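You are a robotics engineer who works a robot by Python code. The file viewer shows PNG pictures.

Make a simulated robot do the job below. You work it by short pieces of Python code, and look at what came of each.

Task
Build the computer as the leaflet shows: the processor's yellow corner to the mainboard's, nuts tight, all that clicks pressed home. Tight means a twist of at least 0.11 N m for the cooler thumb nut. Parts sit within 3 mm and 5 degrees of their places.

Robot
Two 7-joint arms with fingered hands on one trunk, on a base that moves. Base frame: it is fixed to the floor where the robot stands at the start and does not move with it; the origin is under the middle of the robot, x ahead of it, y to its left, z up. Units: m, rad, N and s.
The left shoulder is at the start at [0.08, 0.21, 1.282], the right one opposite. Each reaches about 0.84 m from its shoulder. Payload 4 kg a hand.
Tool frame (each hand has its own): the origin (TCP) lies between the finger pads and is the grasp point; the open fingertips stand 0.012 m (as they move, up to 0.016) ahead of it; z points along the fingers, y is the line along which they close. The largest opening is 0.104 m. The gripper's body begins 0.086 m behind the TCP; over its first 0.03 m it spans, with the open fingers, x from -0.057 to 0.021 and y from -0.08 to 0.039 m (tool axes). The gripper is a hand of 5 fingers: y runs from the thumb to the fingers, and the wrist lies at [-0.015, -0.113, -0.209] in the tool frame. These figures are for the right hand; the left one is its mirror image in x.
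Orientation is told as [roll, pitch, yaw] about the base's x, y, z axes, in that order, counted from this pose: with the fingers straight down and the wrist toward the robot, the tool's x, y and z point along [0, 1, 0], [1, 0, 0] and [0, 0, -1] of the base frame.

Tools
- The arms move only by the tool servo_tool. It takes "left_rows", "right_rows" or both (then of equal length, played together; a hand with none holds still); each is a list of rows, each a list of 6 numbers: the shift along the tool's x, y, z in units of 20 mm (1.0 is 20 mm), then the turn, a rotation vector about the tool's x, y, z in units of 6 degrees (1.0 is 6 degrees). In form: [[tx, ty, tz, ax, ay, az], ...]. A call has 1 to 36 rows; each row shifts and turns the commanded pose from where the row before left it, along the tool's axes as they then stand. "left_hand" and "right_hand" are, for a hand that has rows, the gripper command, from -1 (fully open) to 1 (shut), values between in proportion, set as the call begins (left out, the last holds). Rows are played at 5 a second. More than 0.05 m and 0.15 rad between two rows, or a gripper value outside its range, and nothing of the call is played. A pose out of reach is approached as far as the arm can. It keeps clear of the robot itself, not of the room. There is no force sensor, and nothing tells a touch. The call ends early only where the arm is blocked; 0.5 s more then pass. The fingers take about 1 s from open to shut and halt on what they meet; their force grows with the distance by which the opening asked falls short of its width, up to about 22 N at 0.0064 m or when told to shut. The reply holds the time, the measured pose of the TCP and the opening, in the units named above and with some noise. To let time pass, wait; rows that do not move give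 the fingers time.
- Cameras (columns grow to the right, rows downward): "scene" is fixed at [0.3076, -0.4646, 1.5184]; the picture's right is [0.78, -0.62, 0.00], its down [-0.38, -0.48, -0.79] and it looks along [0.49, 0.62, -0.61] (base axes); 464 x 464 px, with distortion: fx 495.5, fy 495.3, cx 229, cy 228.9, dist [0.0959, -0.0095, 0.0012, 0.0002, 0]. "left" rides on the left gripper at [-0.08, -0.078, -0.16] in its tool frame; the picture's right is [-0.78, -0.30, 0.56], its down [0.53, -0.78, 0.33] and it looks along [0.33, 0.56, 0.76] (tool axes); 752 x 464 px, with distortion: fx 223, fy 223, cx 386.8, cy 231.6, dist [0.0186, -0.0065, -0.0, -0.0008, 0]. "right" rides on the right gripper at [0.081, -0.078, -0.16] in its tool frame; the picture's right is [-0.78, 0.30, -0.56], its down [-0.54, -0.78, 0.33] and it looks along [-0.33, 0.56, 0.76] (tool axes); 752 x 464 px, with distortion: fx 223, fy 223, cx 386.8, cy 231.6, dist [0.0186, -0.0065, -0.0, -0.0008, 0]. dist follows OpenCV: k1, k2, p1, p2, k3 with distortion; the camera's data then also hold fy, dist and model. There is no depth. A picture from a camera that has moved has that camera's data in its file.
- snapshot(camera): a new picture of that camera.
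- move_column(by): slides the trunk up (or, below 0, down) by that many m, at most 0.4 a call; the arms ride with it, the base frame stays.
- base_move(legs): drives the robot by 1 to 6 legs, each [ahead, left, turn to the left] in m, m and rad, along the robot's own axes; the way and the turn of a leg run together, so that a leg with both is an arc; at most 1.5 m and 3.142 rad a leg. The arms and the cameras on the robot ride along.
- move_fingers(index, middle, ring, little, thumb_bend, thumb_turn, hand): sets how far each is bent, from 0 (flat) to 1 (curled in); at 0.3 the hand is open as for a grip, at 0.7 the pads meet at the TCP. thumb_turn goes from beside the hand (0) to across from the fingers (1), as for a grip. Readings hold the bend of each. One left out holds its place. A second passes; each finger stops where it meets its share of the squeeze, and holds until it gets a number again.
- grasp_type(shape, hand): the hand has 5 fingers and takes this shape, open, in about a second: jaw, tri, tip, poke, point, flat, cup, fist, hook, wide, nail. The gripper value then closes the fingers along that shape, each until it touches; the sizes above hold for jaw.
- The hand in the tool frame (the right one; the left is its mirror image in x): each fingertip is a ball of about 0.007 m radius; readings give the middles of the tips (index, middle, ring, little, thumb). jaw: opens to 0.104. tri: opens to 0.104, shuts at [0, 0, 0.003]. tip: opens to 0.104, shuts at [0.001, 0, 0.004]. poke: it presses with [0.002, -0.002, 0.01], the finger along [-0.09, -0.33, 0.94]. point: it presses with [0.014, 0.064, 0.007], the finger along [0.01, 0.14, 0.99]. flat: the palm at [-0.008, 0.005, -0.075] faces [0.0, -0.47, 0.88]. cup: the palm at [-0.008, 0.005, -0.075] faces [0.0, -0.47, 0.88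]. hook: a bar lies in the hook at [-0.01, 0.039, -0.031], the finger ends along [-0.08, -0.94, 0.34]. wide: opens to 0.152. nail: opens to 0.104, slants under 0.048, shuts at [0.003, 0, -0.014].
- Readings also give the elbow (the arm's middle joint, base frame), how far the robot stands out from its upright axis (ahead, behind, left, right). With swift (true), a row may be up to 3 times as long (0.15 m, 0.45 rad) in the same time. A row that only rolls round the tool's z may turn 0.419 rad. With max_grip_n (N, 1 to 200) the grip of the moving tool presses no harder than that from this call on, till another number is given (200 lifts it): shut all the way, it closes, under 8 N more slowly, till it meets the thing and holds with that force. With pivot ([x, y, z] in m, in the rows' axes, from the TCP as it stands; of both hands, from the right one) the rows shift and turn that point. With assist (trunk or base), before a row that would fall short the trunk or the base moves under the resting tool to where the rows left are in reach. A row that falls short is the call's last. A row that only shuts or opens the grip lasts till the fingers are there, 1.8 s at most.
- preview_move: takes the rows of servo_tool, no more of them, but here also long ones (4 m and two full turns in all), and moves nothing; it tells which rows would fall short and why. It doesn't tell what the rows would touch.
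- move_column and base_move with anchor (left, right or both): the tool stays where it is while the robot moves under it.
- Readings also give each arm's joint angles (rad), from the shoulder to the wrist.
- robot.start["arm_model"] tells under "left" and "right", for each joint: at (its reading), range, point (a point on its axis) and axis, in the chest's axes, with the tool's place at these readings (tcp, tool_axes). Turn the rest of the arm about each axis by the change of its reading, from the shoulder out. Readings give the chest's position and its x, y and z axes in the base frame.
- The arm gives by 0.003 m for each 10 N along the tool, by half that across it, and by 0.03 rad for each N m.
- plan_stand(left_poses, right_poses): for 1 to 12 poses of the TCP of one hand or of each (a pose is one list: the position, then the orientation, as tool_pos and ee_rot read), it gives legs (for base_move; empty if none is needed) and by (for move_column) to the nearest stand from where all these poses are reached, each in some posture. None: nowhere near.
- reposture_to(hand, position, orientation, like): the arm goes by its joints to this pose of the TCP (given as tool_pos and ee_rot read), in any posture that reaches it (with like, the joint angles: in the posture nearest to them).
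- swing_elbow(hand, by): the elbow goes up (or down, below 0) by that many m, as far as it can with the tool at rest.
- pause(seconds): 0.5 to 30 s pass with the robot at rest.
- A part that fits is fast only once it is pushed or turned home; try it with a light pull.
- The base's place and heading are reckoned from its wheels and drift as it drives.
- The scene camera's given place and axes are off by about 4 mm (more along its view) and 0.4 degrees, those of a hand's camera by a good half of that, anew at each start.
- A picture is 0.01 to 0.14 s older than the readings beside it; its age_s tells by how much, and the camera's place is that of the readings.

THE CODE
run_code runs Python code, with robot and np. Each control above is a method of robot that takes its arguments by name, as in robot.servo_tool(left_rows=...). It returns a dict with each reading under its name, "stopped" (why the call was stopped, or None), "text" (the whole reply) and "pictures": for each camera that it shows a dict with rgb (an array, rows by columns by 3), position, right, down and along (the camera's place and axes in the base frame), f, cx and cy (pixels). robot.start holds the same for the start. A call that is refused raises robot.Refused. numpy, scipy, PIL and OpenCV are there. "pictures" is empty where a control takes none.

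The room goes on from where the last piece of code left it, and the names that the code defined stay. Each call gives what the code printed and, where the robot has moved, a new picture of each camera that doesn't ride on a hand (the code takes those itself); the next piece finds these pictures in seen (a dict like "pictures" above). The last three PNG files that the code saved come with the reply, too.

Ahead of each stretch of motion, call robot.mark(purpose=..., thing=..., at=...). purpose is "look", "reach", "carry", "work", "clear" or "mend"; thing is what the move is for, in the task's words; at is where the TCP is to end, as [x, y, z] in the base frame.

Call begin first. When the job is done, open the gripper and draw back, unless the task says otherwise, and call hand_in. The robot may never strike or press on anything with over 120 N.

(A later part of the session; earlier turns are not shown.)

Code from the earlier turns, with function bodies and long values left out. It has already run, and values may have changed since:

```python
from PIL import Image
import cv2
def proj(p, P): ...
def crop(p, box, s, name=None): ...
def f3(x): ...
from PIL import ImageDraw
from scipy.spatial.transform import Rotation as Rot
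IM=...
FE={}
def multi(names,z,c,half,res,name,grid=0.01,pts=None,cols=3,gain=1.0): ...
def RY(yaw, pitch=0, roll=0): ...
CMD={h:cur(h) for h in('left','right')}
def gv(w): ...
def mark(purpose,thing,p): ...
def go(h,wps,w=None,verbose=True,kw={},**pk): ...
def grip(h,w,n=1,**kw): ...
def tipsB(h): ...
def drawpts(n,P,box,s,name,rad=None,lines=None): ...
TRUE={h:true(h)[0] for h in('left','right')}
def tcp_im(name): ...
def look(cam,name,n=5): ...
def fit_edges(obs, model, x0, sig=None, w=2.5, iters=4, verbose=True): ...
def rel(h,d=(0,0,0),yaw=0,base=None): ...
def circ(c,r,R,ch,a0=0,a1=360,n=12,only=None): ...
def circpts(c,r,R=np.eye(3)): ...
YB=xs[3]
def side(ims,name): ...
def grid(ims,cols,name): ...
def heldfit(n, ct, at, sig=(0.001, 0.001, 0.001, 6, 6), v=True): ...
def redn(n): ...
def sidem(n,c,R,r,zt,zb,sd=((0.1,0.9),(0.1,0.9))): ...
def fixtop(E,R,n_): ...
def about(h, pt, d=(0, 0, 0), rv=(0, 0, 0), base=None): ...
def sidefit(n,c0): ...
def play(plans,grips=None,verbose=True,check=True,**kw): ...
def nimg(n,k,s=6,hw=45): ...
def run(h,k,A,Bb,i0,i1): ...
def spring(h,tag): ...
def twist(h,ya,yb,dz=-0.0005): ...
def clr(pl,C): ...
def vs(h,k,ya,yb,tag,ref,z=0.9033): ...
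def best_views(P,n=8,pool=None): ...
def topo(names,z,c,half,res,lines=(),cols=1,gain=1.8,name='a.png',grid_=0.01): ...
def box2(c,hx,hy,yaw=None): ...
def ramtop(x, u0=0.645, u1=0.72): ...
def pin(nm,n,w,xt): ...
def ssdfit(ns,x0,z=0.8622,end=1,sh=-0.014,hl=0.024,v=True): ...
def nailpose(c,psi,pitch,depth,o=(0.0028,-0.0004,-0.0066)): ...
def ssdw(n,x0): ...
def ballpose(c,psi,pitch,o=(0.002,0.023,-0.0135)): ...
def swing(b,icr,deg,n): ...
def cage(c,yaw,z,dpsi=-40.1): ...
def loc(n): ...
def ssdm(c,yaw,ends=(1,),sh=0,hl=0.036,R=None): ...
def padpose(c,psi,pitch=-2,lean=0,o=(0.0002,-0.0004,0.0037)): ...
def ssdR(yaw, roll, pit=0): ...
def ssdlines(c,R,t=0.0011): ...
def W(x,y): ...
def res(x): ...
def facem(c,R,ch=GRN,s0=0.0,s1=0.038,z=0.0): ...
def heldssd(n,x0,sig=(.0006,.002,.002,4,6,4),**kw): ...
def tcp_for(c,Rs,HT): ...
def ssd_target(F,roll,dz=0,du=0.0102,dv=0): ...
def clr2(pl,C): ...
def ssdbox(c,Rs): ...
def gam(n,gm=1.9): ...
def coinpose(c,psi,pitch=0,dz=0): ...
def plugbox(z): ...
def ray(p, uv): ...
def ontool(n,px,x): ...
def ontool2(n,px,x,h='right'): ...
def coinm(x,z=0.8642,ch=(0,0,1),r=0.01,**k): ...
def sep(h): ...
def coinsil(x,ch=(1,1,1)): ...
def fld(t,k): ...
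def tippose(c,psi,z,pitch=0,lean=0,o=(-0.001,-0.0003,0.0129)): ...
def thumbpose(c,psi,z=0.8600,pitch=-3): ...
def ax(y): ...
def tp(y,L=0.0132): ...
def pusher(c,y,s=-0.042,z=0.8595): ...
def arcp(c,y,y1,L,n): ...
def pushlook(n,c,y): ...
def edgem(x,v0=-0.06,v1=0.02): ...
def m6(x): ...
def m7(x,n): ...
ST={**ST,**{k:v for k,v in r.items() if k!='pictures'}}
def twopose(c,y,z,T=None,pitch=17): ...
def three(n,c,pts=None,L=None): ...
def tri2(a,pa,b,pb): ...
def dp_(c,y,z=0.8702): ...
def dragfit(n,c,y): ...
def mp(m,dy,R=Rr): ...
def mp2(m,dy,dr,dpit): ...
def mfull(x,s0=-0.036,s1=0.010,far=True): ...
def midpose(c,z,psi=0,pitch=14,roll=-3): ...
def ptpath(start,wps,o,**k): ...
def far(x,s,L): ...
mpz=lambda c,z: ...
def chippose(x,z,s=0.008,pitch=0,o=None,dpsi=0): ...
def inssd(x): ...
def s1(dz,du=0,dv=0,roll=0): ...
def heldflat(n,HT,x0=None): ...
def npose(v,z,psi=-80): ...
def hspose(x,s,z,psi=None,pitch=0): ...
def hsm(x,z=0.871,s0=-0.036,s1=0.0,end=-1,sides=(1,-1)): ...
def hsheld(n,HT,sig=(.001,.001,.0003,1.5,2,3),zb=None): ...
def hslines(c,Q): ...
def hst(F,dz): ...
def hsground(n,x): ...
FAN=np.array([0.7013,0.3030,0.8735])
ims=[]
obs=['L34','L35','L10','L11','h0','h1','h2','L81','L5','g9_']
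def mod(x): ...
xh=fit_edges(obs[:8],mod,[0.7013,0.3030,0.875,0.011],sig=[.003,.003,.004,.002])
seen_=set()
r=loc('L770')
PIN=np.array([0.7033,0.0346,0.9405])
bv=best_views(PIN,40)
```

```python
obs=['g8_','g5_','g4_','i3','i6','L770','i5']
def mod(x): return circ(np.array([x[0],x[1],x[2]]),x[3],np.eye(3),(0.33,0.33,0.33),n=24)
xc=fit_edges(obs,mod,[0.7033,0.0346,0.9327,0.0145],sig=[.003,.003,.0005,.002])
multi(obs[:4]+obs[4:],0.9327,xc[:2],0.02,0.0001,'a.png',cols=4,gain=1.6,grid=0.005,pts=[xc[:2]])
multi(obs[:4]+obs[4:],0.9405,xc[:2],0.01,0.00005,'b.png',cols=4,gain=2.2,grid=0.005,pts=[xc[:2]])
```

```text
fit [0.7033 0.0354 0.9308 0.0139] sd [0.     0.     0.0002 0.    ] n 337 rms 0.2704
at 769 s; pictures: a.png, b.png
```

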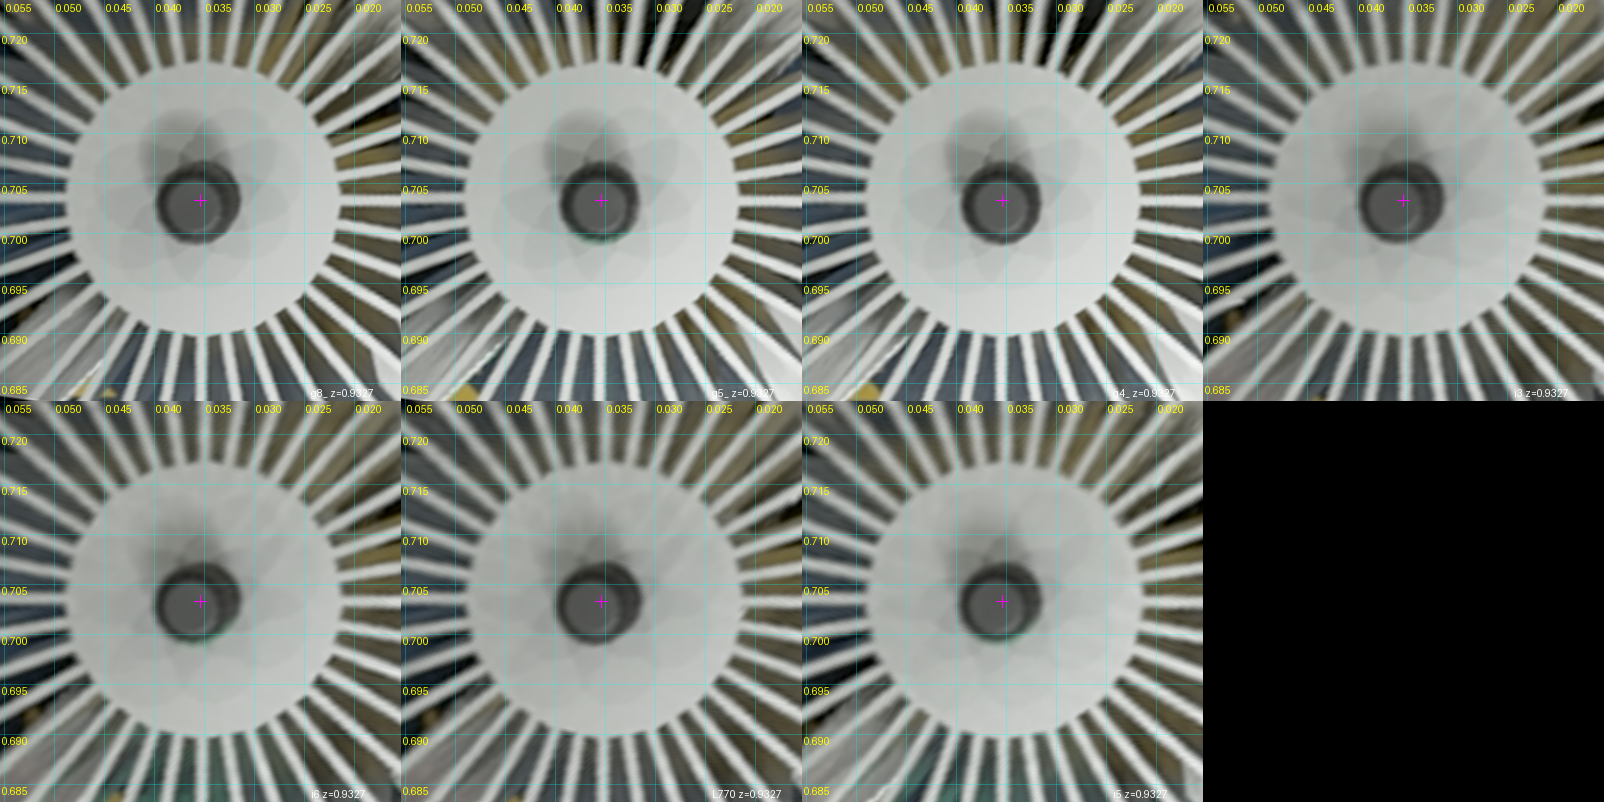

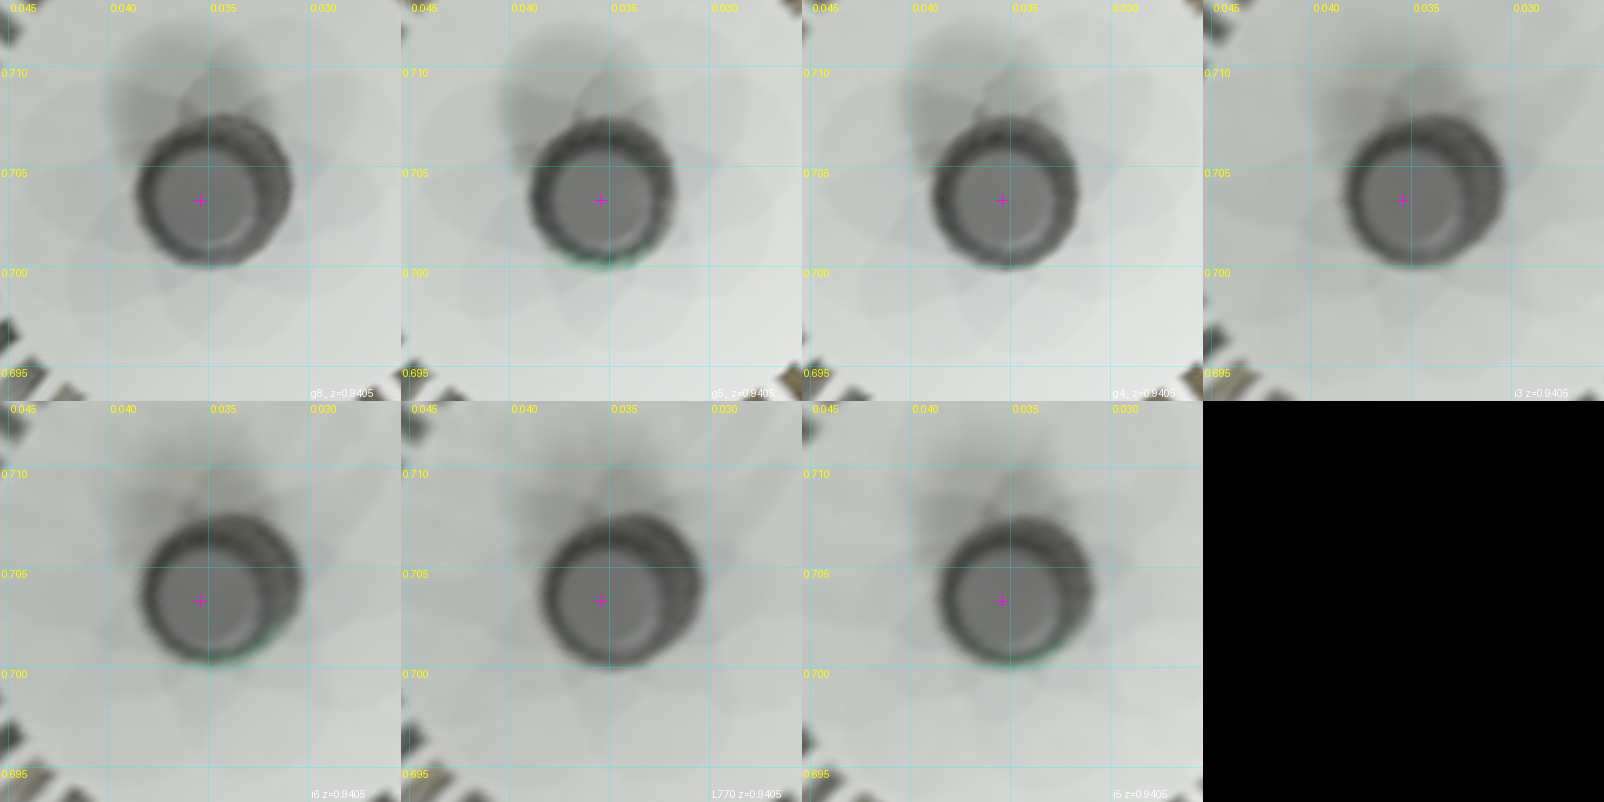

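```python
PIN=np.array([0.7033,0.0352,0.9405]); FAN=np.array([0.7011,0.3029,0.8741])
print(f3(CMD['left'][0]),f3(TRUE['left'][0]))
p0,R0_=CMD['left']
mark('clear','heat sink',p0+[0,0,0.03])
play({'left':[(p0,R0_),(p0,R0_),(p0+[0,0,0.001],R0_),(p0+[0,0,0.008],R0_),(p0+[0,0.002,0.025],R0_)]},{'left':gv(0.031)},max_grip_n=12)
mark('reach','fan',[0.7005,0.3029,0.8745])
go('left',[([0.785,0.13,0.965],RY(-1)),([0.72,0.27,0.955],RY(0)),([0.7005,0.3029,0.905],RY(0))],w=0.076)
look('left','j0'); TRUE['left']=loc('j0'); print(f3(TRUE['left'][0]),np.round(np.degrees(Rot.from_matrix(TRUE['left'][1]@RY(0).T).as_rotvec()),2))
gam('j0',1.4); drawpts('_g',None,(0,0,752,464),2,'a.png',lines=[circpts(FAN,0.029),circpts(FAN,0.011)])
```

```text
[0.7949 0.092  0.8975] [0.7953 0.0917 0.8978]
left pos [0.7951 0.0945 0.9241] rpy [-0.17  0.29 -2.04] w 0.0313 cmd-meas [-0.2 -0.5 -1.6] [ 0.16 -0.3   0.04] t 771.3
left pos [0.7013 0.3034 0.9045] rpy [-0.32  0.16  0.  ] w 0.0748 cmd-meas [-0.8 -0.5  0.5] [ 0.32 -0.16 -0.  ] t 773.7
[0.7009 0.3035 0.9046] [-0.34  0.05 -0.14]
at 774 s; pictures: scene, a.png
```

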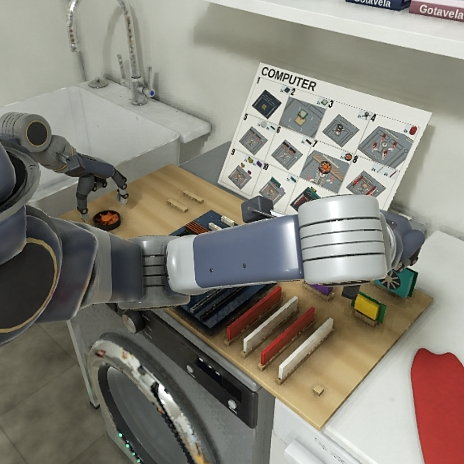

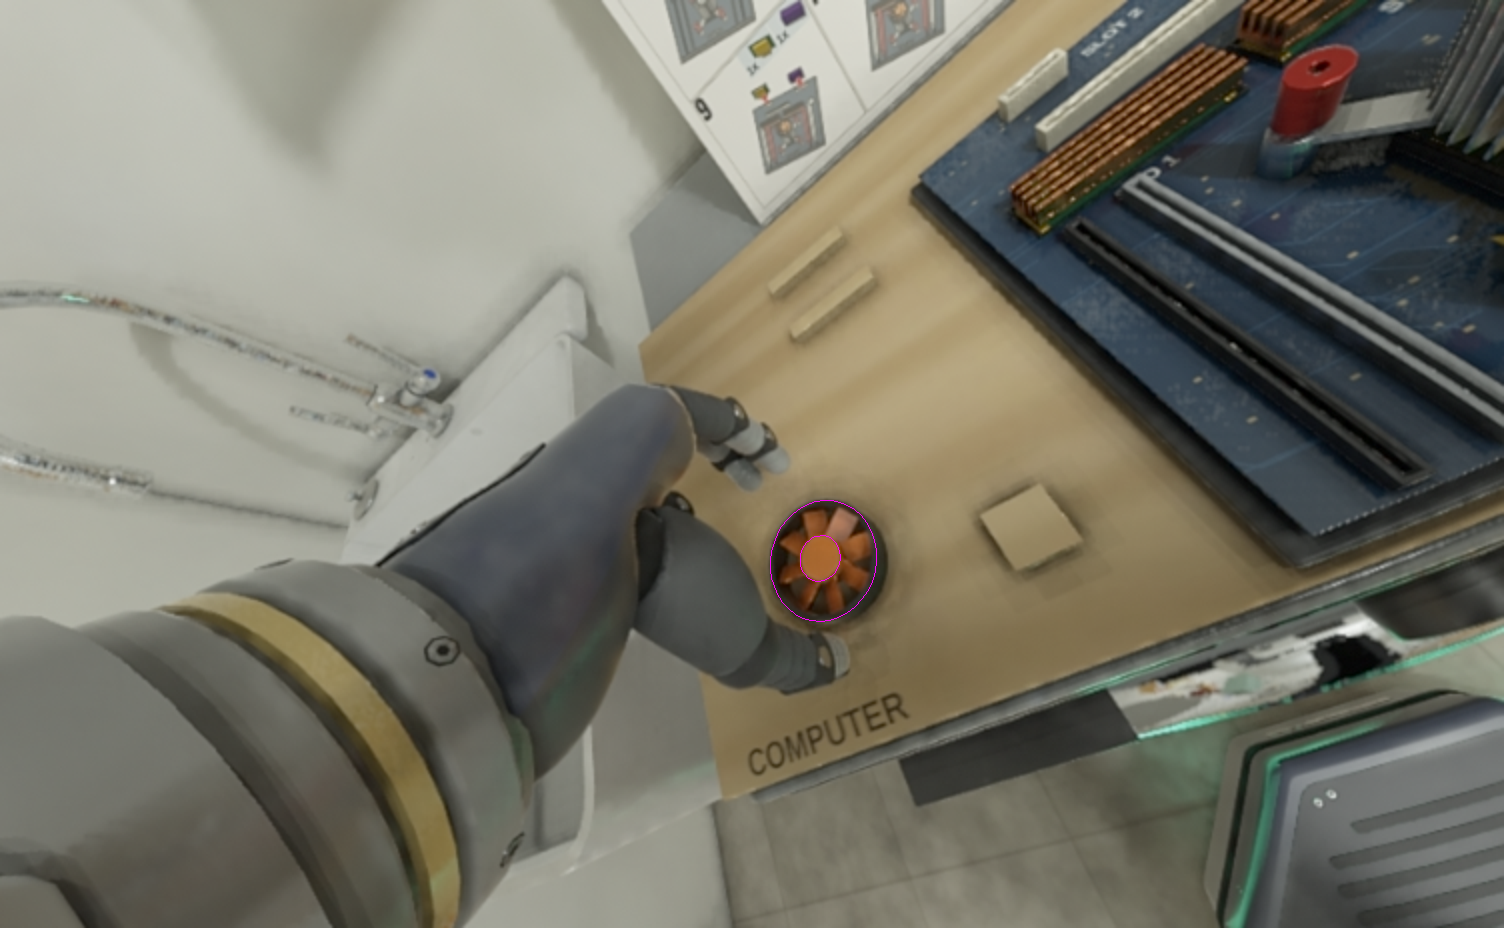

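```python
go('left',[([0.7003,0.3026,0.8745],RY(0))],w=0.068,n=4)
look('left','j1'); TRUE['left']=loc('j1'); print(f3(TRUE['left'][0])); print(f3(tipsB('left')))
grip('left',0.0,n=3,max_grip_n=12)
look('left','j2'); TRUE['left']=loc('j2'); print(f3(TRUE['left'][0])); print(f3(tipsB('left')), ST['left_gripper_width'])
ims=[]
for n in('j1','j2'):
    gam(n,1.5); ims.append(drawpts('_g',None,(340,200,460,350),6,None,lines=[circpts(FAN,0.029),circpts(FAN,0.011)]))
side(ims,'a.png')
```

```text
left pos [0.6999 0.3032 0.8744] rpy [-0.27  0.15  0.  ] w 0.0672 cmd-meas [ 0.4 -0.6  0.1] [ 0.27 -0.15 -0.  ] t 775.1
[0.701  0.3026 0.8744]
[[0.7425 0.2931 0.8704]
 [0.7418 0.3119 0.8701]
 [0.6946 0.3279 0.9291]
 [0.6933 0.3402 0.9351]
 [0.6589 0.3027 0.8715]]
left pos [0.7    0.3032 0.8745] rpy [-0.26  0.15 -0.  ] w 0.0497 cmd-meas [ 0.3 -0.6  0. ] [ 0.26 -0.15  0.  ] t 776.6
[0.7009 0.3026 0.8746]
[[0.7326 0.2938 0.8708]
 [0.7334 0.3118 0.8702]
 [0.6944 0.327  0.9341]
 [0.6927 0.3386 0.9407]
 [0.6677 0.3033 0.8712]] 0.0497
at 777 s; pictures: scene, a.png
```

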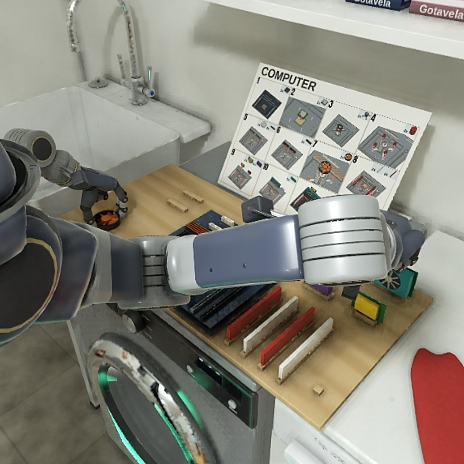

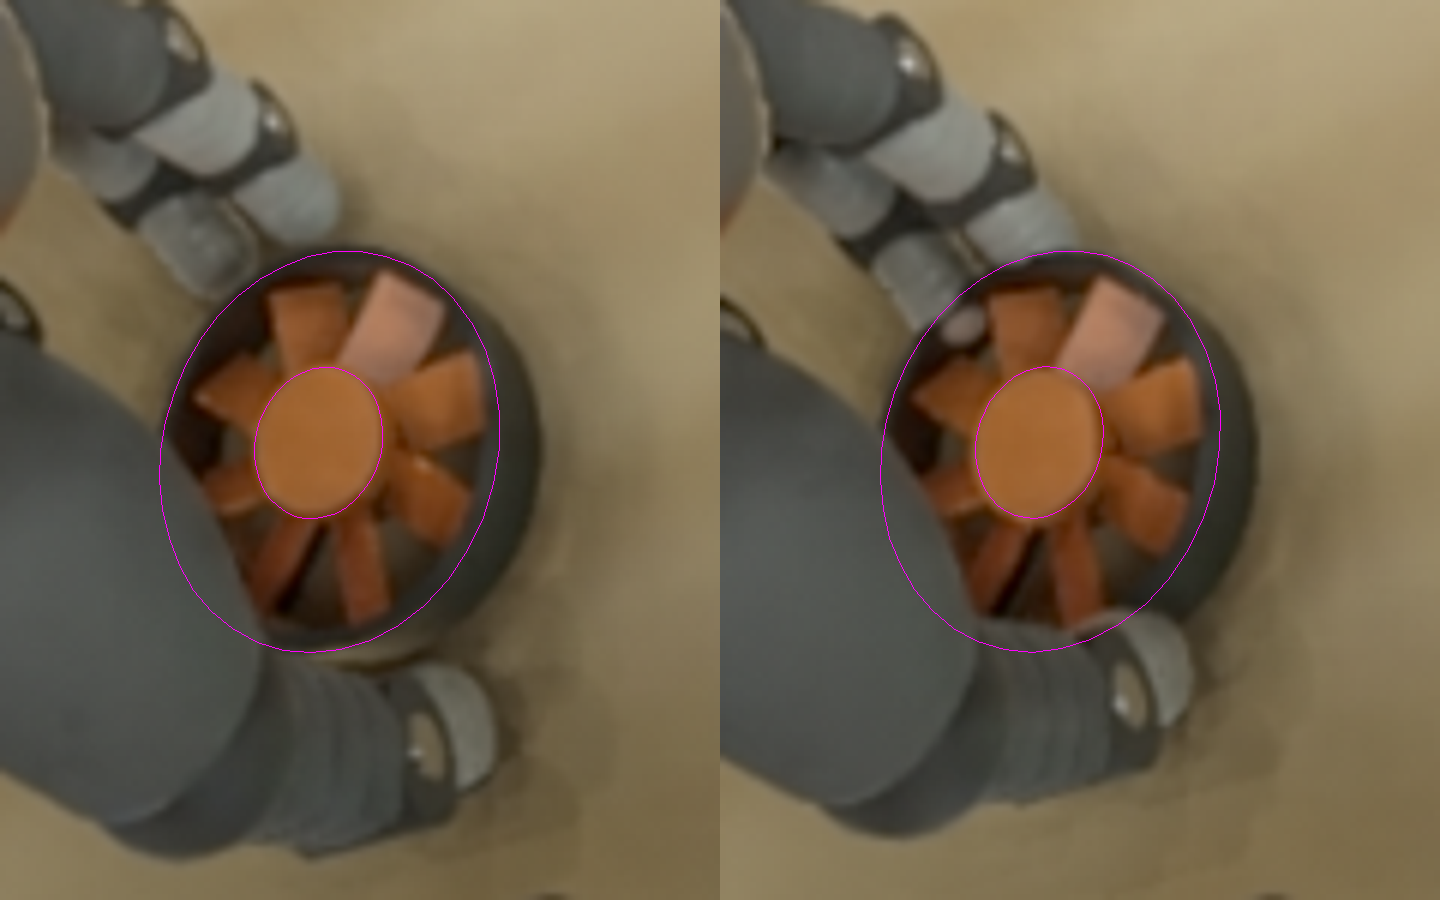

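```python
mark('carry','fan',[0.7033,0.0352,0.9465])
go('left',[([0.7003,0.3016,0.895],RY(0))],n=4)
look('left','j3'); TRUE['left']=loc('j3'); print(f3(TRUE['left'][0]),ST['left_gripper_width'])
def held_fit(n,Ttool,model,x0,sig,**k):
    p,R=tcp_im(n)
    return fit_edges([n],lambda x:model(p,R,x),x0,sig=sig,**k)
p,R=tcp_im('j2'); FT=R.T@(FAN-p); RF=R.T
def fanmod(p,R,x):
    c=p+R@(FT+x[:3]); Rr=R@RF@Rot.from_euler('xy',x[3:5],degrees=True).as_matrix()
    return circ(c,0.0109,Rr,(0.6,0.6,-0.3),n=16)
for n in('j1','j2','j3'):
    x=held_fit(n,None,fanmod,np.zeros(5),[.003,.003,.0001,.01,.01])
ims=[]
for n in('j2','j3'):
    p,R=tcp_im(n); c=p+R@FT
    gam(n,1.5); ims.append(drawpts('_g',None,(340,200,460,350),6,None,lines=[circpts(c,0.029,R@RF),circpts(c,0.011,R@RF),circpts(c-R@RF@[0,0,0.013],0.029,R@RF)]))
side(ims,'a.png')
```

```text
left pos [0.701  0.3021 0.895 ] rpy [-0.28  0.11  0.03] w 0.0496 cmd-meas [-0.7 -0.5  0. ] [ 0.28 -0.11 -0.03] t 777.9
[0.701  0.3027 0.8946] 0.0496
fit [ 0.0002  0.0005  0.     -0.0001  0.0001] sd [0.0001 0.0001 0.0001 0.01   0.01  ] n 32 rms 0.1907
fit [ 0.001   0.      0.     -0.0002  0.0001] sd [0.0001 0.0001 0.0001 0.01   0.01  ] n 32 rms 0.2124
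fit [ 0.0009 -0.0001  0.     -0.     -0.    ] sd [0.0001 0.0001 0.0001 0.01   0.01  ] n 32 rms 0.2244
at 778 s; pictures: scene, a.png
```

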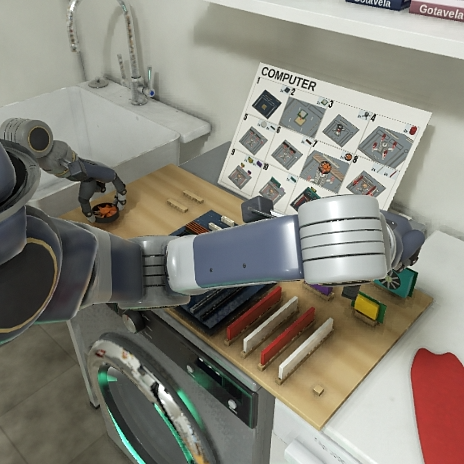

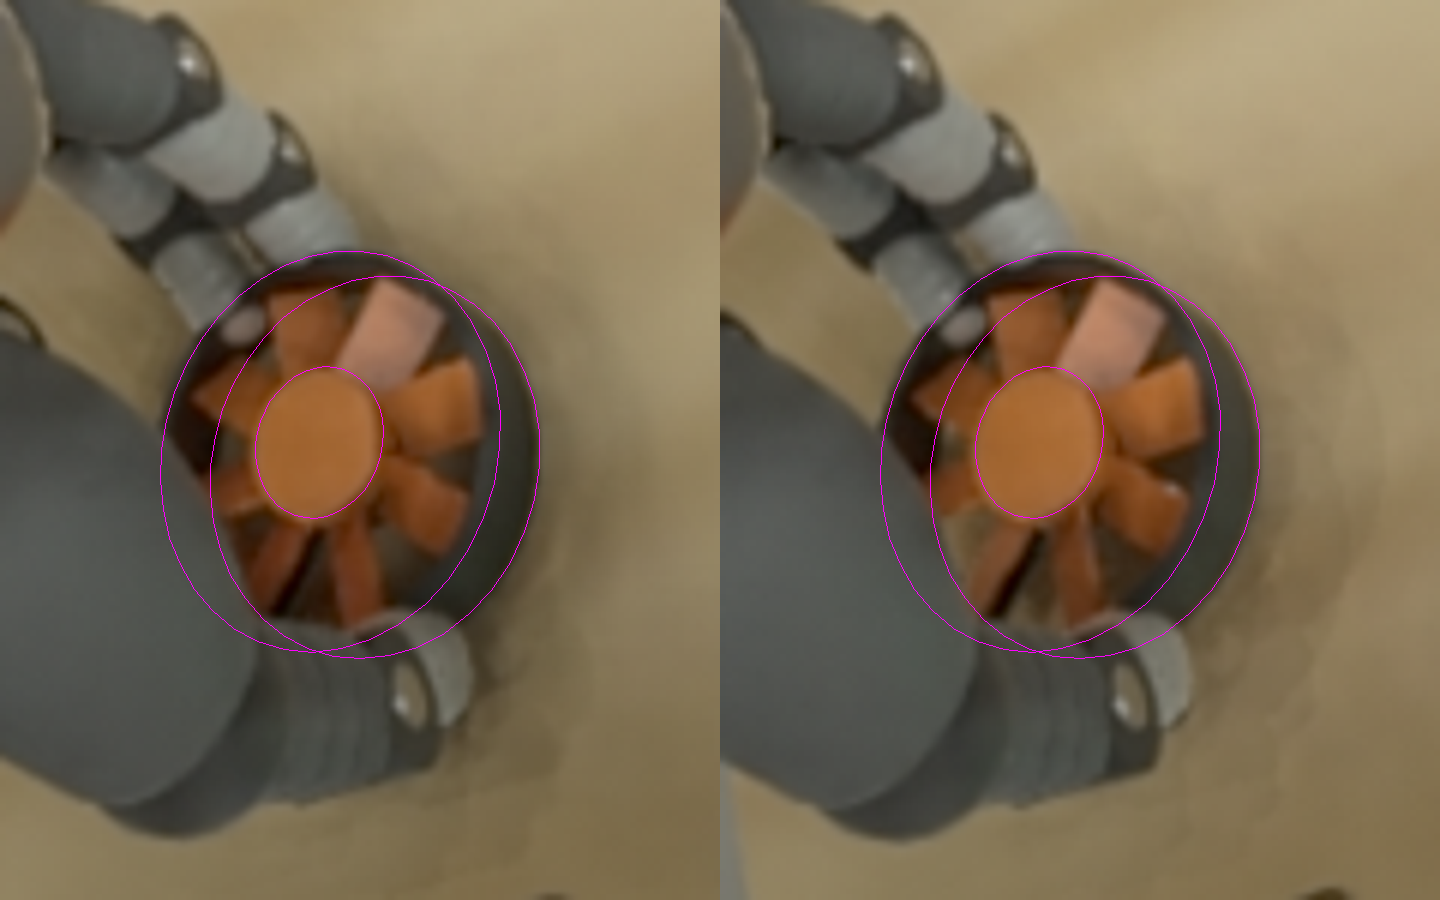

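```python
FT=FT+[0.0009,-0.0001,0]
Rf=RY(0)
tgt=np.array([0.7033,0.0352,0.9458])-Rf@FT; print(f3(tgt))
go('left',[([0.701,0.26,0.95],Rf),([0.703,0.12,0.975],Rf),(tgt+[0,0.004,0.022],Rf),(tgt+[0,0,0.012],Rf)],blend=0.015)
look('left','j4'); TRUE['left']=loc('j4'); print(f3(TRUE['left'][0]),np.round(np.degrees(Rot.from_matrix(TRUE['left'][1]@Rf.T).as_rotvec()),2))
def fanshow(n,name='a.png'):
    x=held_fit(n,None,fanmod,np.zeros(5),[.003,.003,.0001,.01,.01])
    p,R=tcp_im(n); c=p+R@(FT+x[:3]); print('fan top centre',f3(c),'bottom',f3(c-R@RF@[0,0,0.013]))
    gam(n,1.5); return drawpts('_g',None,(320,180,500,380),5,name,lines=[circpts(c,0.029,R@RF),circpts(c,0.011,R@RF),circpts([0.7033,0.0352,0.9327],0.0283)])
fanshow('j4')
```

```text
[0.7032 0.034  0.9463]
left pos [0.7045 0.0337 0.9584] rpy [-0.16  0.11  0.04] w 0.0496 cmd-meas [-1.3  0.3 -0. ] [ 0.16 -0.11 -0.04] t 780.5
[0.7043 0.0339 0.9587] [-0.14  0.11 -0.  ]
fit [ 0.0001  0.0001  0.     -0.      0.0001] sd [0.0001 0.0001 0.0001 0.01   0.01  ] n 32 rms 0.2282
fan top centre [0.7045 0.0351 0.9582] bottom [0.7045 0.0352 0.9452]
at 781 s; pictures: scene, a.png
```

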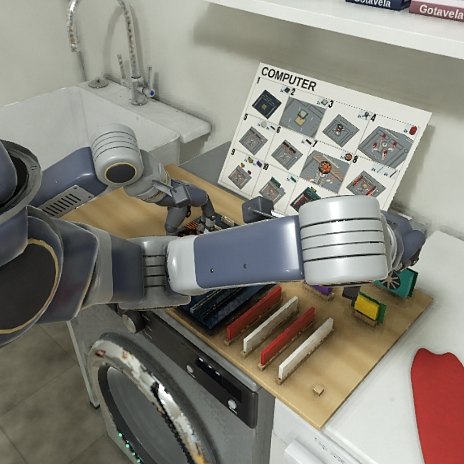

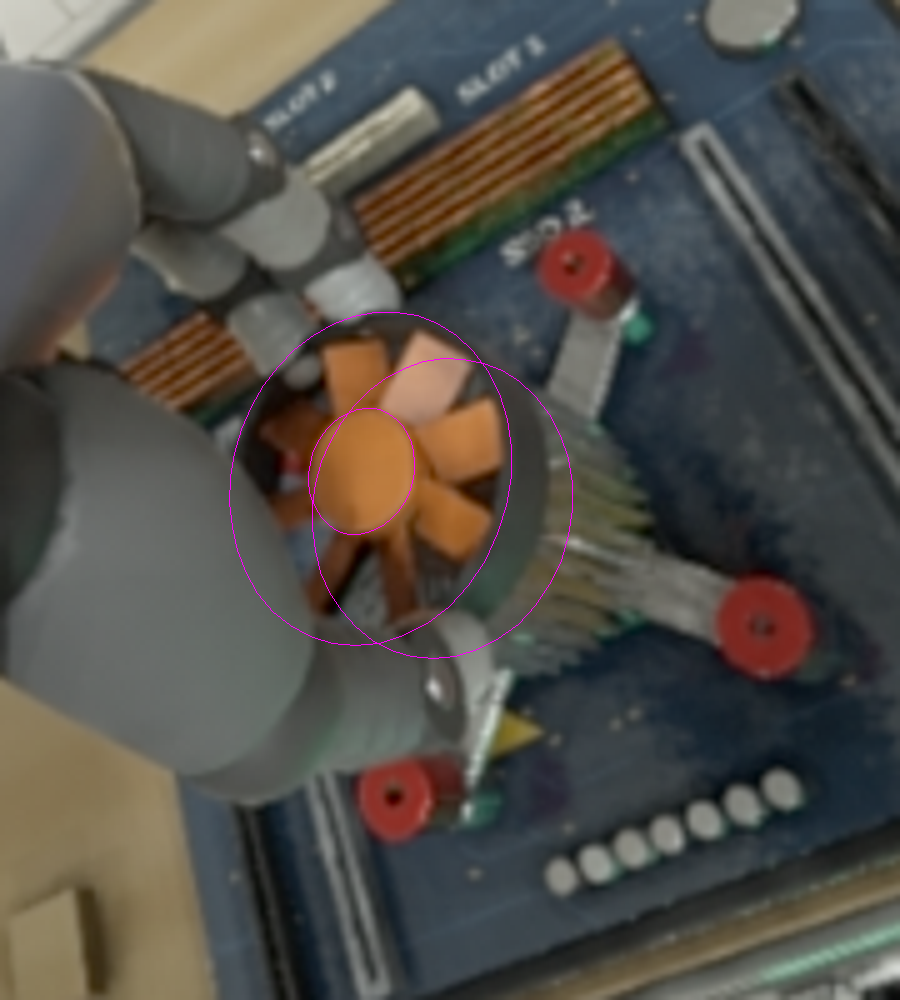

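```python
go('left',[rel('left',(-0.0009,0.0001,-0.004))],n=2)
look('left','j5'); TRUE['left']=loc('j5'); print(f3(TRUE['left'][0])); fanshow('j5')
```

```text
left pos [0.7029 0.0343 0.955 ] rpy [-0.19  0.14  0.03] w 0.0496 cmd-meas [-0.6 -0.1 -0.6] [ 0.19 -0.14 -0.03] t 781.4
[0.7029 0.0341 0.9547]
fit [ 0.      0.0002  0.     -0.0001  0.0001] sd [0.0001 0.0001 0.0001 0.01   0.01  ] n 32 rms 0.2305
fan top centre [0.7031 0.0353 0.9541] bottom [0.7031 0.0353 0.9411]
at 781 s; pictures: scene, a.png
```

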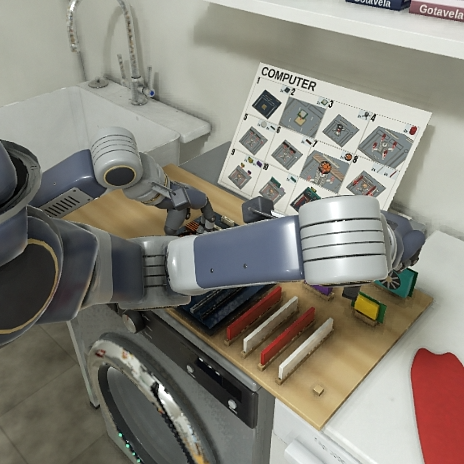

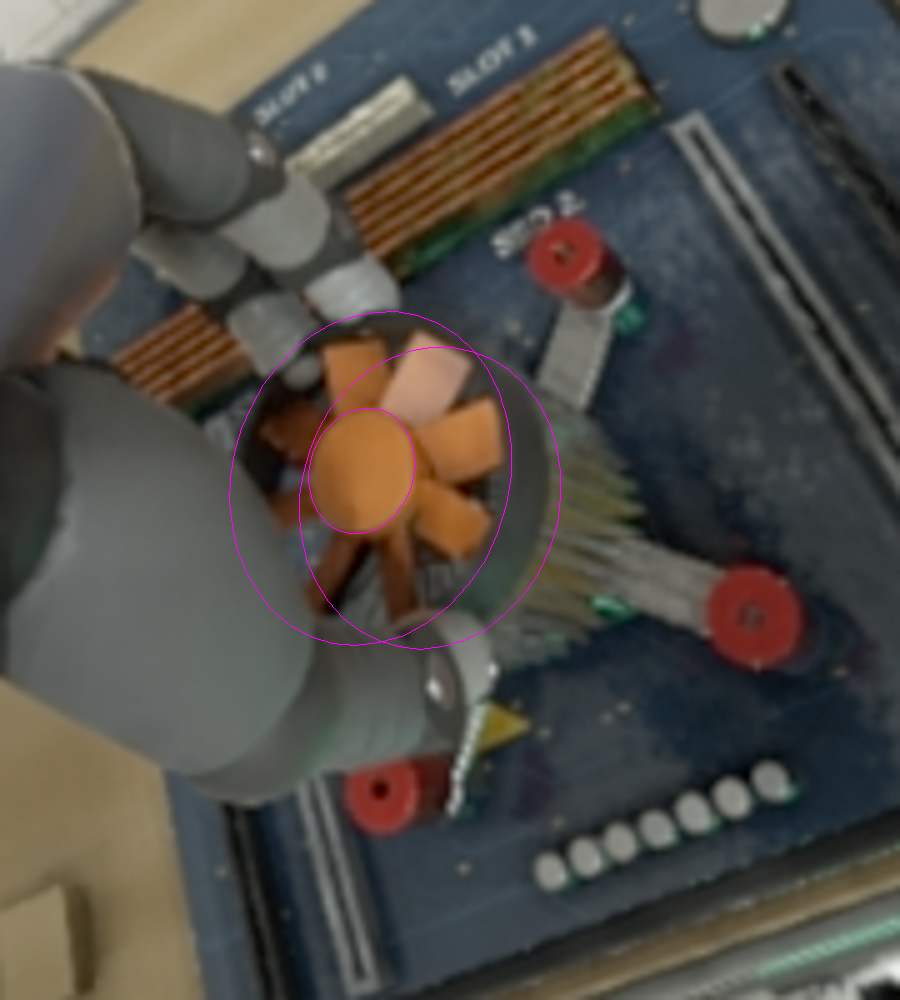

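```python
go('left',[rel('left',(0,0,-0.0085))],n=4)
look('left','j6'); TRUE['left']=loc('j6'); print(f3(TRUE['left'][0]),f3(CMD['left'][0])); fanshow('j6')
```

```text
left pos [0.7039 0.0341 0.947 ] rpy [-0.18  0.08  0.04] w 0.0489 cmd-meas [-1.6  0.1 -1.2] [ 0.18 -0.08 -0.04] t 782.5
[0.7033 0.0341 0.947 ] [0.7023 0.0341 0.9458]
fit [-0.0002  0.0002  0.      0.0001 -0.    ] sd [0.0001 0.0001 0.0001 0.01   0.01  ] n 32 rms 0.217
fan top centre [0.7036 0.0351 0.9465] bottom [0.7036 0.0351 0.9335]
at 782 s; pictures: scene, a.png
```

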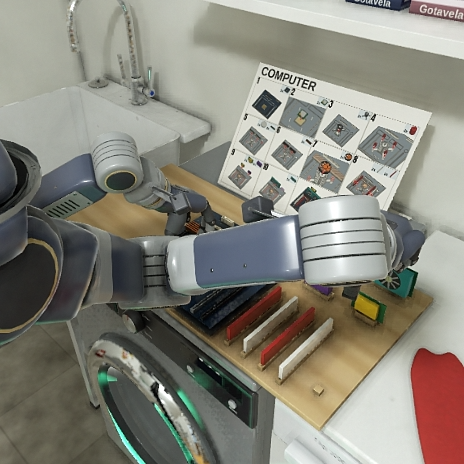

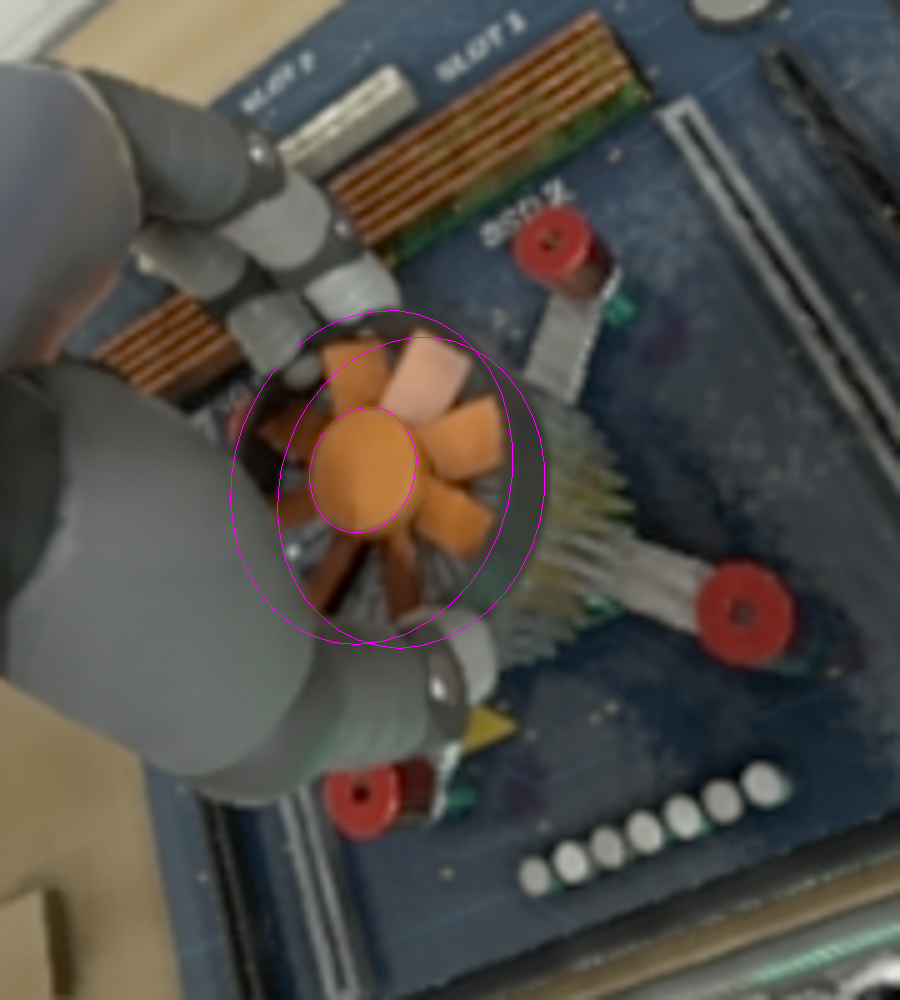

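```python
mark('work','fan',[0.7033,0.034,0.9455])
p0,R0_=CMD['left']
play({'left':[(p0+[0.0003,0,-d],R0_) for d in(0.0005,0.002,0.004,0.006,0.007)]},{'left':1.0},max_grip_n=22)
look('left','j7'); TRUE['left']=loc('j7'); print(f3(TRUE['left'][0]),f3(CMD['left'][0])); 
def fanfit(n):
    def mod(x): return circ(np.array([0.7033,x[0],x[1]])+[x[2],0,0],0.0109,np.eye(3),(0.6,0.6,-0.3),n=16)
    return fit_edges([n],mod,[0.0352,0.946,0],sig=[.00005,.003,.002])
for n in('j6','j7'): fanfit(n)
fanshow('j7'); print(f3(tipsB('left')))
```

```text
left pos [0.7039 0.0344 0.9443] rpy [-0.33 -0.11 -0.05] w 0.0456 cmd-meas [-1.3 -0.3 -5.5] [0.33 0.11 0.05] t 783.6
[0.7035 0.0343 0.9444] [0.7026 0.0341 0.9388]
fit [3.520e-02 9.462e-01 4.000e-04] sd [0.     0.0002 0.0001] n 32 rms 0.2207
fit [ 3.520e-02  9.454e-01 -2.000e-04] sd [0.     0.0002 0.0001] n 31 rms 0.2273
fit [ 0.0006  0.0002  0.      0.0001 -0.    ] sd [0.0001 0.0001 0.0001 0.01   0.01  ] n 32 rms 0.2085
fan top centre [0.7038 0.036  0.9439] bottom [0.7039 0.036  0.9309]
[[0.7345 0.0244 0.9406]
 [0.7344 0.0434 0.9403]
 [0.6995 0.0606 1.0104]
 [0.6972 0.0721 1.0147]
 [0.6701 0.0351 0.9416]]
at 784 s; pictures: scene, a.png
```

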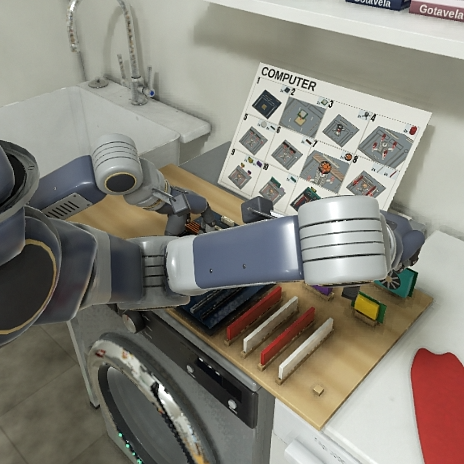

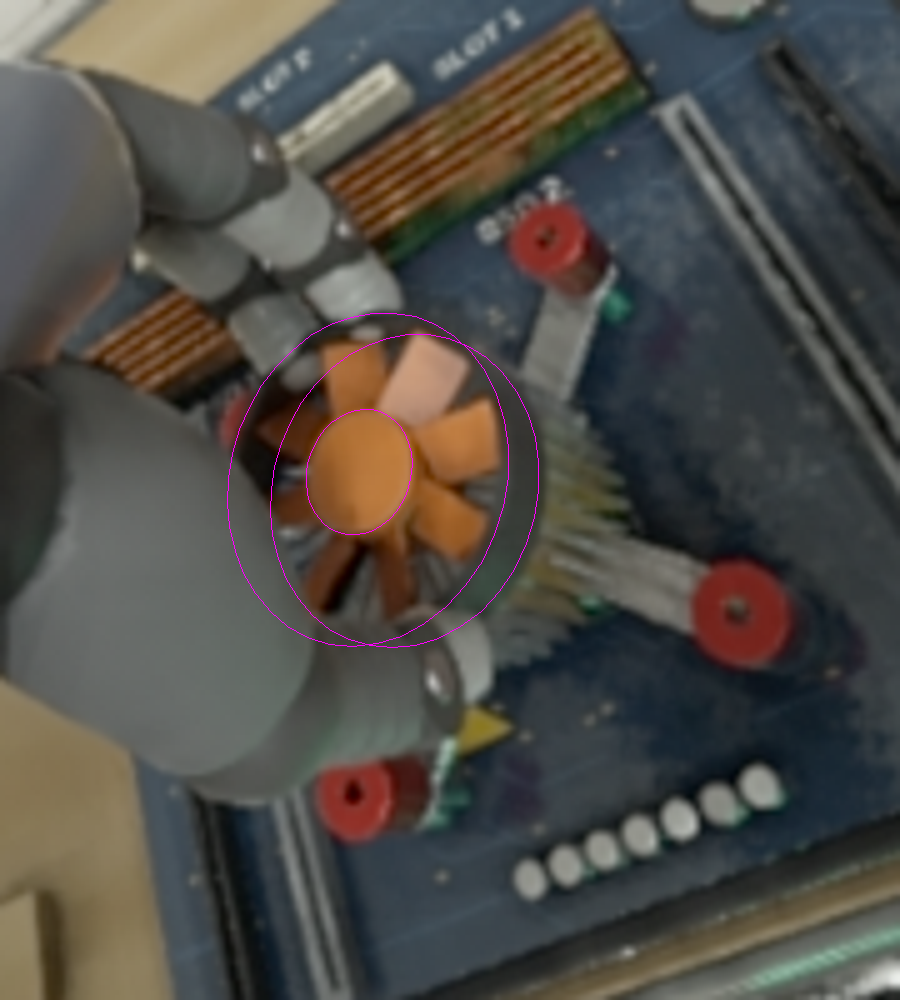

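```python
p0,R0_=CMD['left']
play({'left':[(p0+[0,0,d],R0_) for d in(0.003,0.0055,0.0065,0.0075,0.009,0.0105)]},{'left':1.0},max_grip_n=2)
look('left','j8'); TRUE['left']=loc('j8'); print(f3(TRUE['left'][0]),f3(CMD['left'][0])); 
fanfit('j8'); fanshow('j8'); print(f3(tipsB('left')))
```

```text
left pos [0.7044 0.0339 0.9479] rpy [-0.27  0.13 -0.01] w 0.0504 cmd-meas [-1.8  0.3  1.5] [ 0.27 -0.13  0.01] t 785.3
[0.7035 0.0337 0.9482] [0.7026 0.0341 0.9493]
fit [ 3.520e-02  9.454e-01 -3.000e-04] sd [0.     0.0002 0.0001] n 30 rms 0.2293
fit [-0.0008 -0.0016  0.     -0.0002  0.0002] sd [0.0001 0.0001 0.0001 0.01   0.01  ] n 29 rms 0.2769
fan top centre [0.7021 0.0341 0.9476] bottom [0.7021 0.0341 0.9346]
[[0.7354 0.0243 0.9444]
 [0.7354 0.0427 0.9429]
 [0.6981 0.0589 1.0084]
 [0.6963 0.0712 1.014 ]
 [0.6688 0.0326 0.9458]]
at 785 s; pictures: scene, a.png
```

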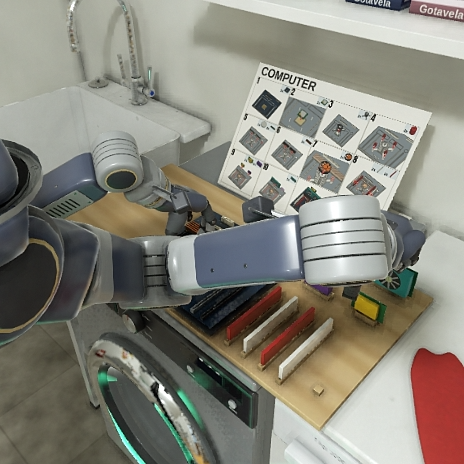

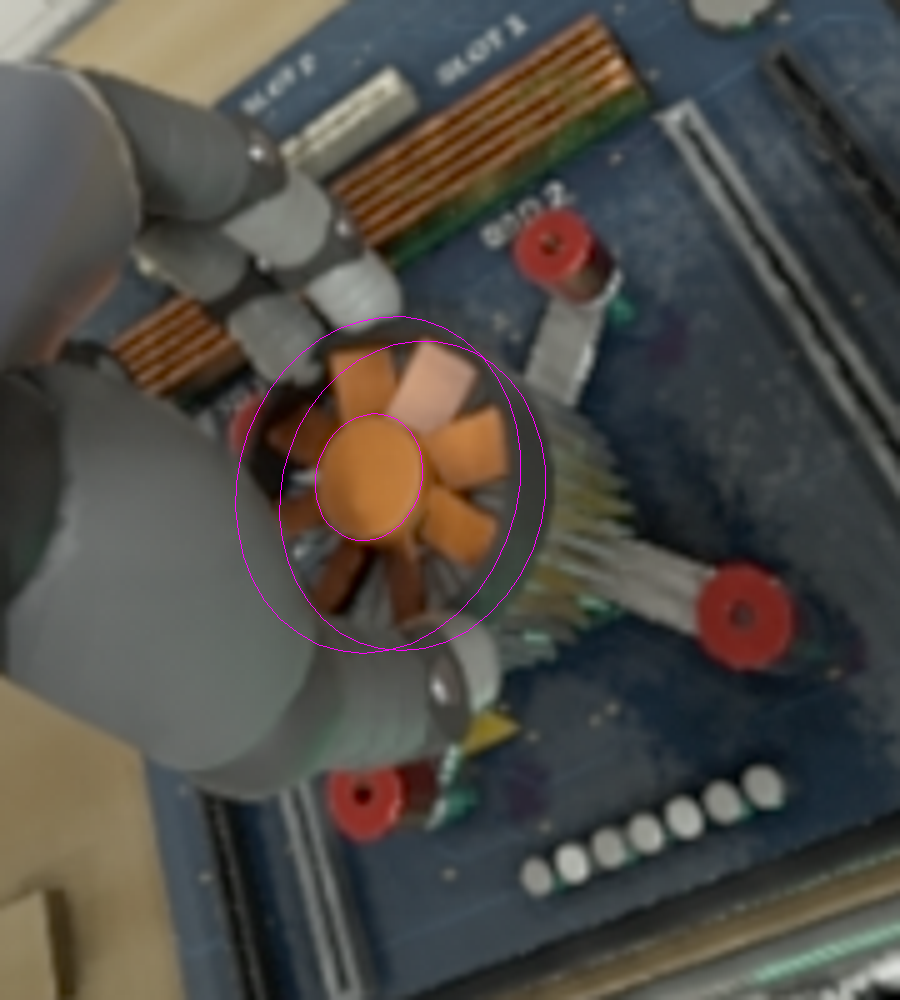

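```python
for P in ([0.704,-0.14,0.897],[0.704,-0.21,0.897],[0.704,0.12,0.885],[0.704,-0.05,0.885],[0.637,-0.16,0.88],[0.771,-0.16,0.88]):
    print(P,[(b[1],float(round(b[0],2)),b[2]) for b in best_views(P,16)])
```

```text
[0.704, -0.14, 0.897] [('R31', 0.14, [-0.09, 0.22]), ('R30', 0.16, [-0.08, 0.19]), ('h10', 0.18, [-0.07, -0.43]), ('h8', 0.18, [-0.06, -0.38]), ('R19', 0.18, [-0.14, 0.86]), ('R20', 0.18, [-0.14, 0.86]), ('h7', 0.19, [-0.08, -0.4]), ('R21', 0.2, [-0.12, 0.78]), ('L15', 0.22, [0.43, -0.52]), ('f2', 0.23, [-0.83, -1.02]), ('NLto', 0.23, [0.56, -0.68]), ('NLo', 0.23, [0.56, -0.69]), ('NLts', 0.23, [0.57, -0.69]), ('NLs', 0.23, [0.57, -0.68]), ('NL11b', 0.23, [0.57, -0.68]), ('NL10b', 0.23, [0.58, -0.69])]
[0.704, -0.21, 0.897] [('R31', 0.14, [-0.09, -0.3]), ('R19', 0.15, [-0.14, 0.35]), ('R20', 0.15, [-0.14, 0.36]), ('R30', 0.16, [-0.08, -0.25]), ('R21', 0.16, [-0.12, 0.32]), ('R98', 0.19, [0.79, 0.98]), ('R95', 0.21, [0.42, 1.34]), ('R89', 0.21, [0.5, 1.43]), ('R87', 0.21, [0.5, 1.44]), ('R85', 0.21, [0.5, 1.4]), ('R88', 0.21, [0.5, 1.42]), ('R94', 0.21, [0.44, 1.26]), ('R91', 0.21, [0.49, 1.44]), ('R84', 0.21, [0.5, 1.4]), ('R92', 0.21, [0.49, 1.44]), ('R93', 0.21, [0.49, 1.41])]
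[0.704, 0.12, 0.885] [('s2a', 0.15, [0.16, 0.32]), ('g11_', 0.15, [0.0, -0.3]), ('g10_', 0.16, [-0.0, -0.29]), ('g9_', 0.16, [-0.0, -0.32]), ('s2e', 0.17, [-0.07, 0.2]), ('s2d', 0.17, [-0.02, 0.36]), ('g5_', 0.18, [-0.04, 0.58]), ('g6_', 0.18, [-0.04, 0.57]), ('g4_', 0.18, [-0.05, 0.57]), ('g7_', 0.18, [-0.05, 0.64]), ('g8_', 0.18, [-0.05, 0.64]), ('g5', 0.18, [-0.03, 0.12]), ('g4', 0.18, [0.07, 0.09]), ('g6', 0.18, [-0.04, 0.13]), ('R60', 0.18, [-0.04, 0.13]), ('L8', 0.19, [0.47, 0.03])]
[0.704, -0.05, 0.885] [('h6', 0.17, [-0.08, 0.11]), ('h9', 0.17, [-0.07, 0.12]), ('h5', 0.17, [-0.08, 0.11]), ('h4', 0.17, [-0.08, 0.11]), ('h10', 0.18, [-0.06, 0.12]), ('h3', 0.18, [-0.08, 0.16]), ('h8', 0.18, [-0.05, 0.14]), ('R67', 0.18, [-0.15, -0.06]), ('s2c', 0.18, [0.18, -0.94]), ('i6', 0.18, [-0.06, -0.38]), ('i3', 0.18, [-0.05, -0.38]), ('s2b', 0.19, [0.17, -0.89]), ('FL1b', 0.19, [0.17, -0.19]), ('h7', 0.19, [-0.07, 0.12]), ('L770', 0.19, [-0.06, -0.37]), ('i7', 0.19, [-0.06, -0.37])]
[0.637, -0.16, 0.88] [('R19', 0.2, [-0.56, 0.64]), ('R20', 0.2, [-0.55, 0.64]), ('h9', 0.21, [-0.45, -0.51]), ('R98', 0.21, [0.19, 1.23]), ('h6', 0.21, [-0.46, -0.52]), ('h3', 0.21, [-0.45, -0.46]), ('h5', 0.21, [-0.46, -0.52]), ('h10', 0.21, [-0.44, -0.5]), ('R21', 0.22, [-0.5, 0.58]), ('h4', 0.22, [-0.46, -0.52]), ('R67', 0.24, [-0.51, -0.65]), ('f6r', 0.24, [0.32, 0.38]), ('R95', 0.25, [-0.12, 1.54]), ('R89', 0.25, [-0.07, 1.63]), ('R85', 0.25, [-0.07, 1.6]), ('R88', 0.25, [-0.07, 1.61])]
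[0.771, -0.16, 0.88] [('R31', 0.16, [0.35, 0.06]), ('R30', 0.18, [0.32, 0.06]), ('R19', 0.19, [0.31, 0.64]), ('R20', 0.19, [0.31, 0.64]), ('R21', 0.2, [0.29, 0.58]), ('h6', 0.2, [0.3, -0.52]), ('h9', 0.2, [0.32, -0.51]), ('h3', 0.2, [0.3, -0.46]), ('h5', 0.21, [0.3, -0.52]), ('f0', 0.21, [-0.55, -0.43]), ('h4', 0.21, [0.3, -0.52]), ('h10', 0.21, [0.31, -0.5]), ('h8', 0.21, [0.31, -0.46]), ('h7', 0.22, [0.28, -0.47]), ('R67', 0.23, [0.22, -0.65]), ('f2', 0.23, [-0.31, -1.04])]
at 785 s; pictures: none, as the robot has not moved
```

```python
multi(['R31','R19','h10'],0.897,(0.704,-0.177),(0.085,0.075),0.00025,'a.png',cols=3,gain=1.3)
def uortho(n,v,ur,zr,res,grid=0.01,gain=1.3,flip=False):
    p=IM[n]; us=np.arange(ur[0],ur[1],res); zs=np.arange(zr[1],zr[0],-res); Z,U=np.meshgrid(zs,us,indexing='ij')
    vv=v+(U-0.704)*np.tan(np.radians(YB))
    w=proj(p,np.stack([U.ravel(),vv.ravel(),Z.ravel()],1)).reshape(len(zs),len(us),2).astype(np.float32)
    a=cv2.remap(p['rgb'].astype(np.float32),w[...,0],w[...,1],cv2.INTER_CUBIC); im=Image.fromarray((255*(np.clip(a,0,255)/255)**(1/gain)).astype(np.uint8)); d=ImageDraw.Draw(im,'RGBA')
    for g in np.arange(np.ceil(zr[0]/grid)*grid,zr[1],grid): y=(zr[1]-g)/res; d.line([(0,y),(im.width,y)],fill=(0,255,255,70)); d.text((2,y+1),'%.3f'%g,fill=(255,255,0,255))
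    for g in np.arange(np.ceil(ur[0]/grid)*grid,ur[1],grid): x=(g-ur[0])/res; d.line([(x,0),(x,im.height)],fill=(0,255,255,70)); d.text((x+2,2),'%.2f'%g,fill=(255,255,0,255))
    d.text((im.width-120,im.height-14),'%s v=%.4f'%(n,v),fill=(255,255,255)); return im
grid([uortho(n,v,(0.62,0.79),(0.855,0.905),0.0002) for n,v in(('R19',-0.1265),('R98',-0.2343),('R95',-0.2343),('S1',-0.2343),('h10',-0.1195),('i6',-0.1195))],2,'b.png')
multi(['g9_','s2e','g5_'],0.885,(0.704,0.12),(0.08,0.03),0.00015,'c.png',cols=3,gain=1.8)
```

```text
at 785 s; pictures: a.png, b.png, c.png
```

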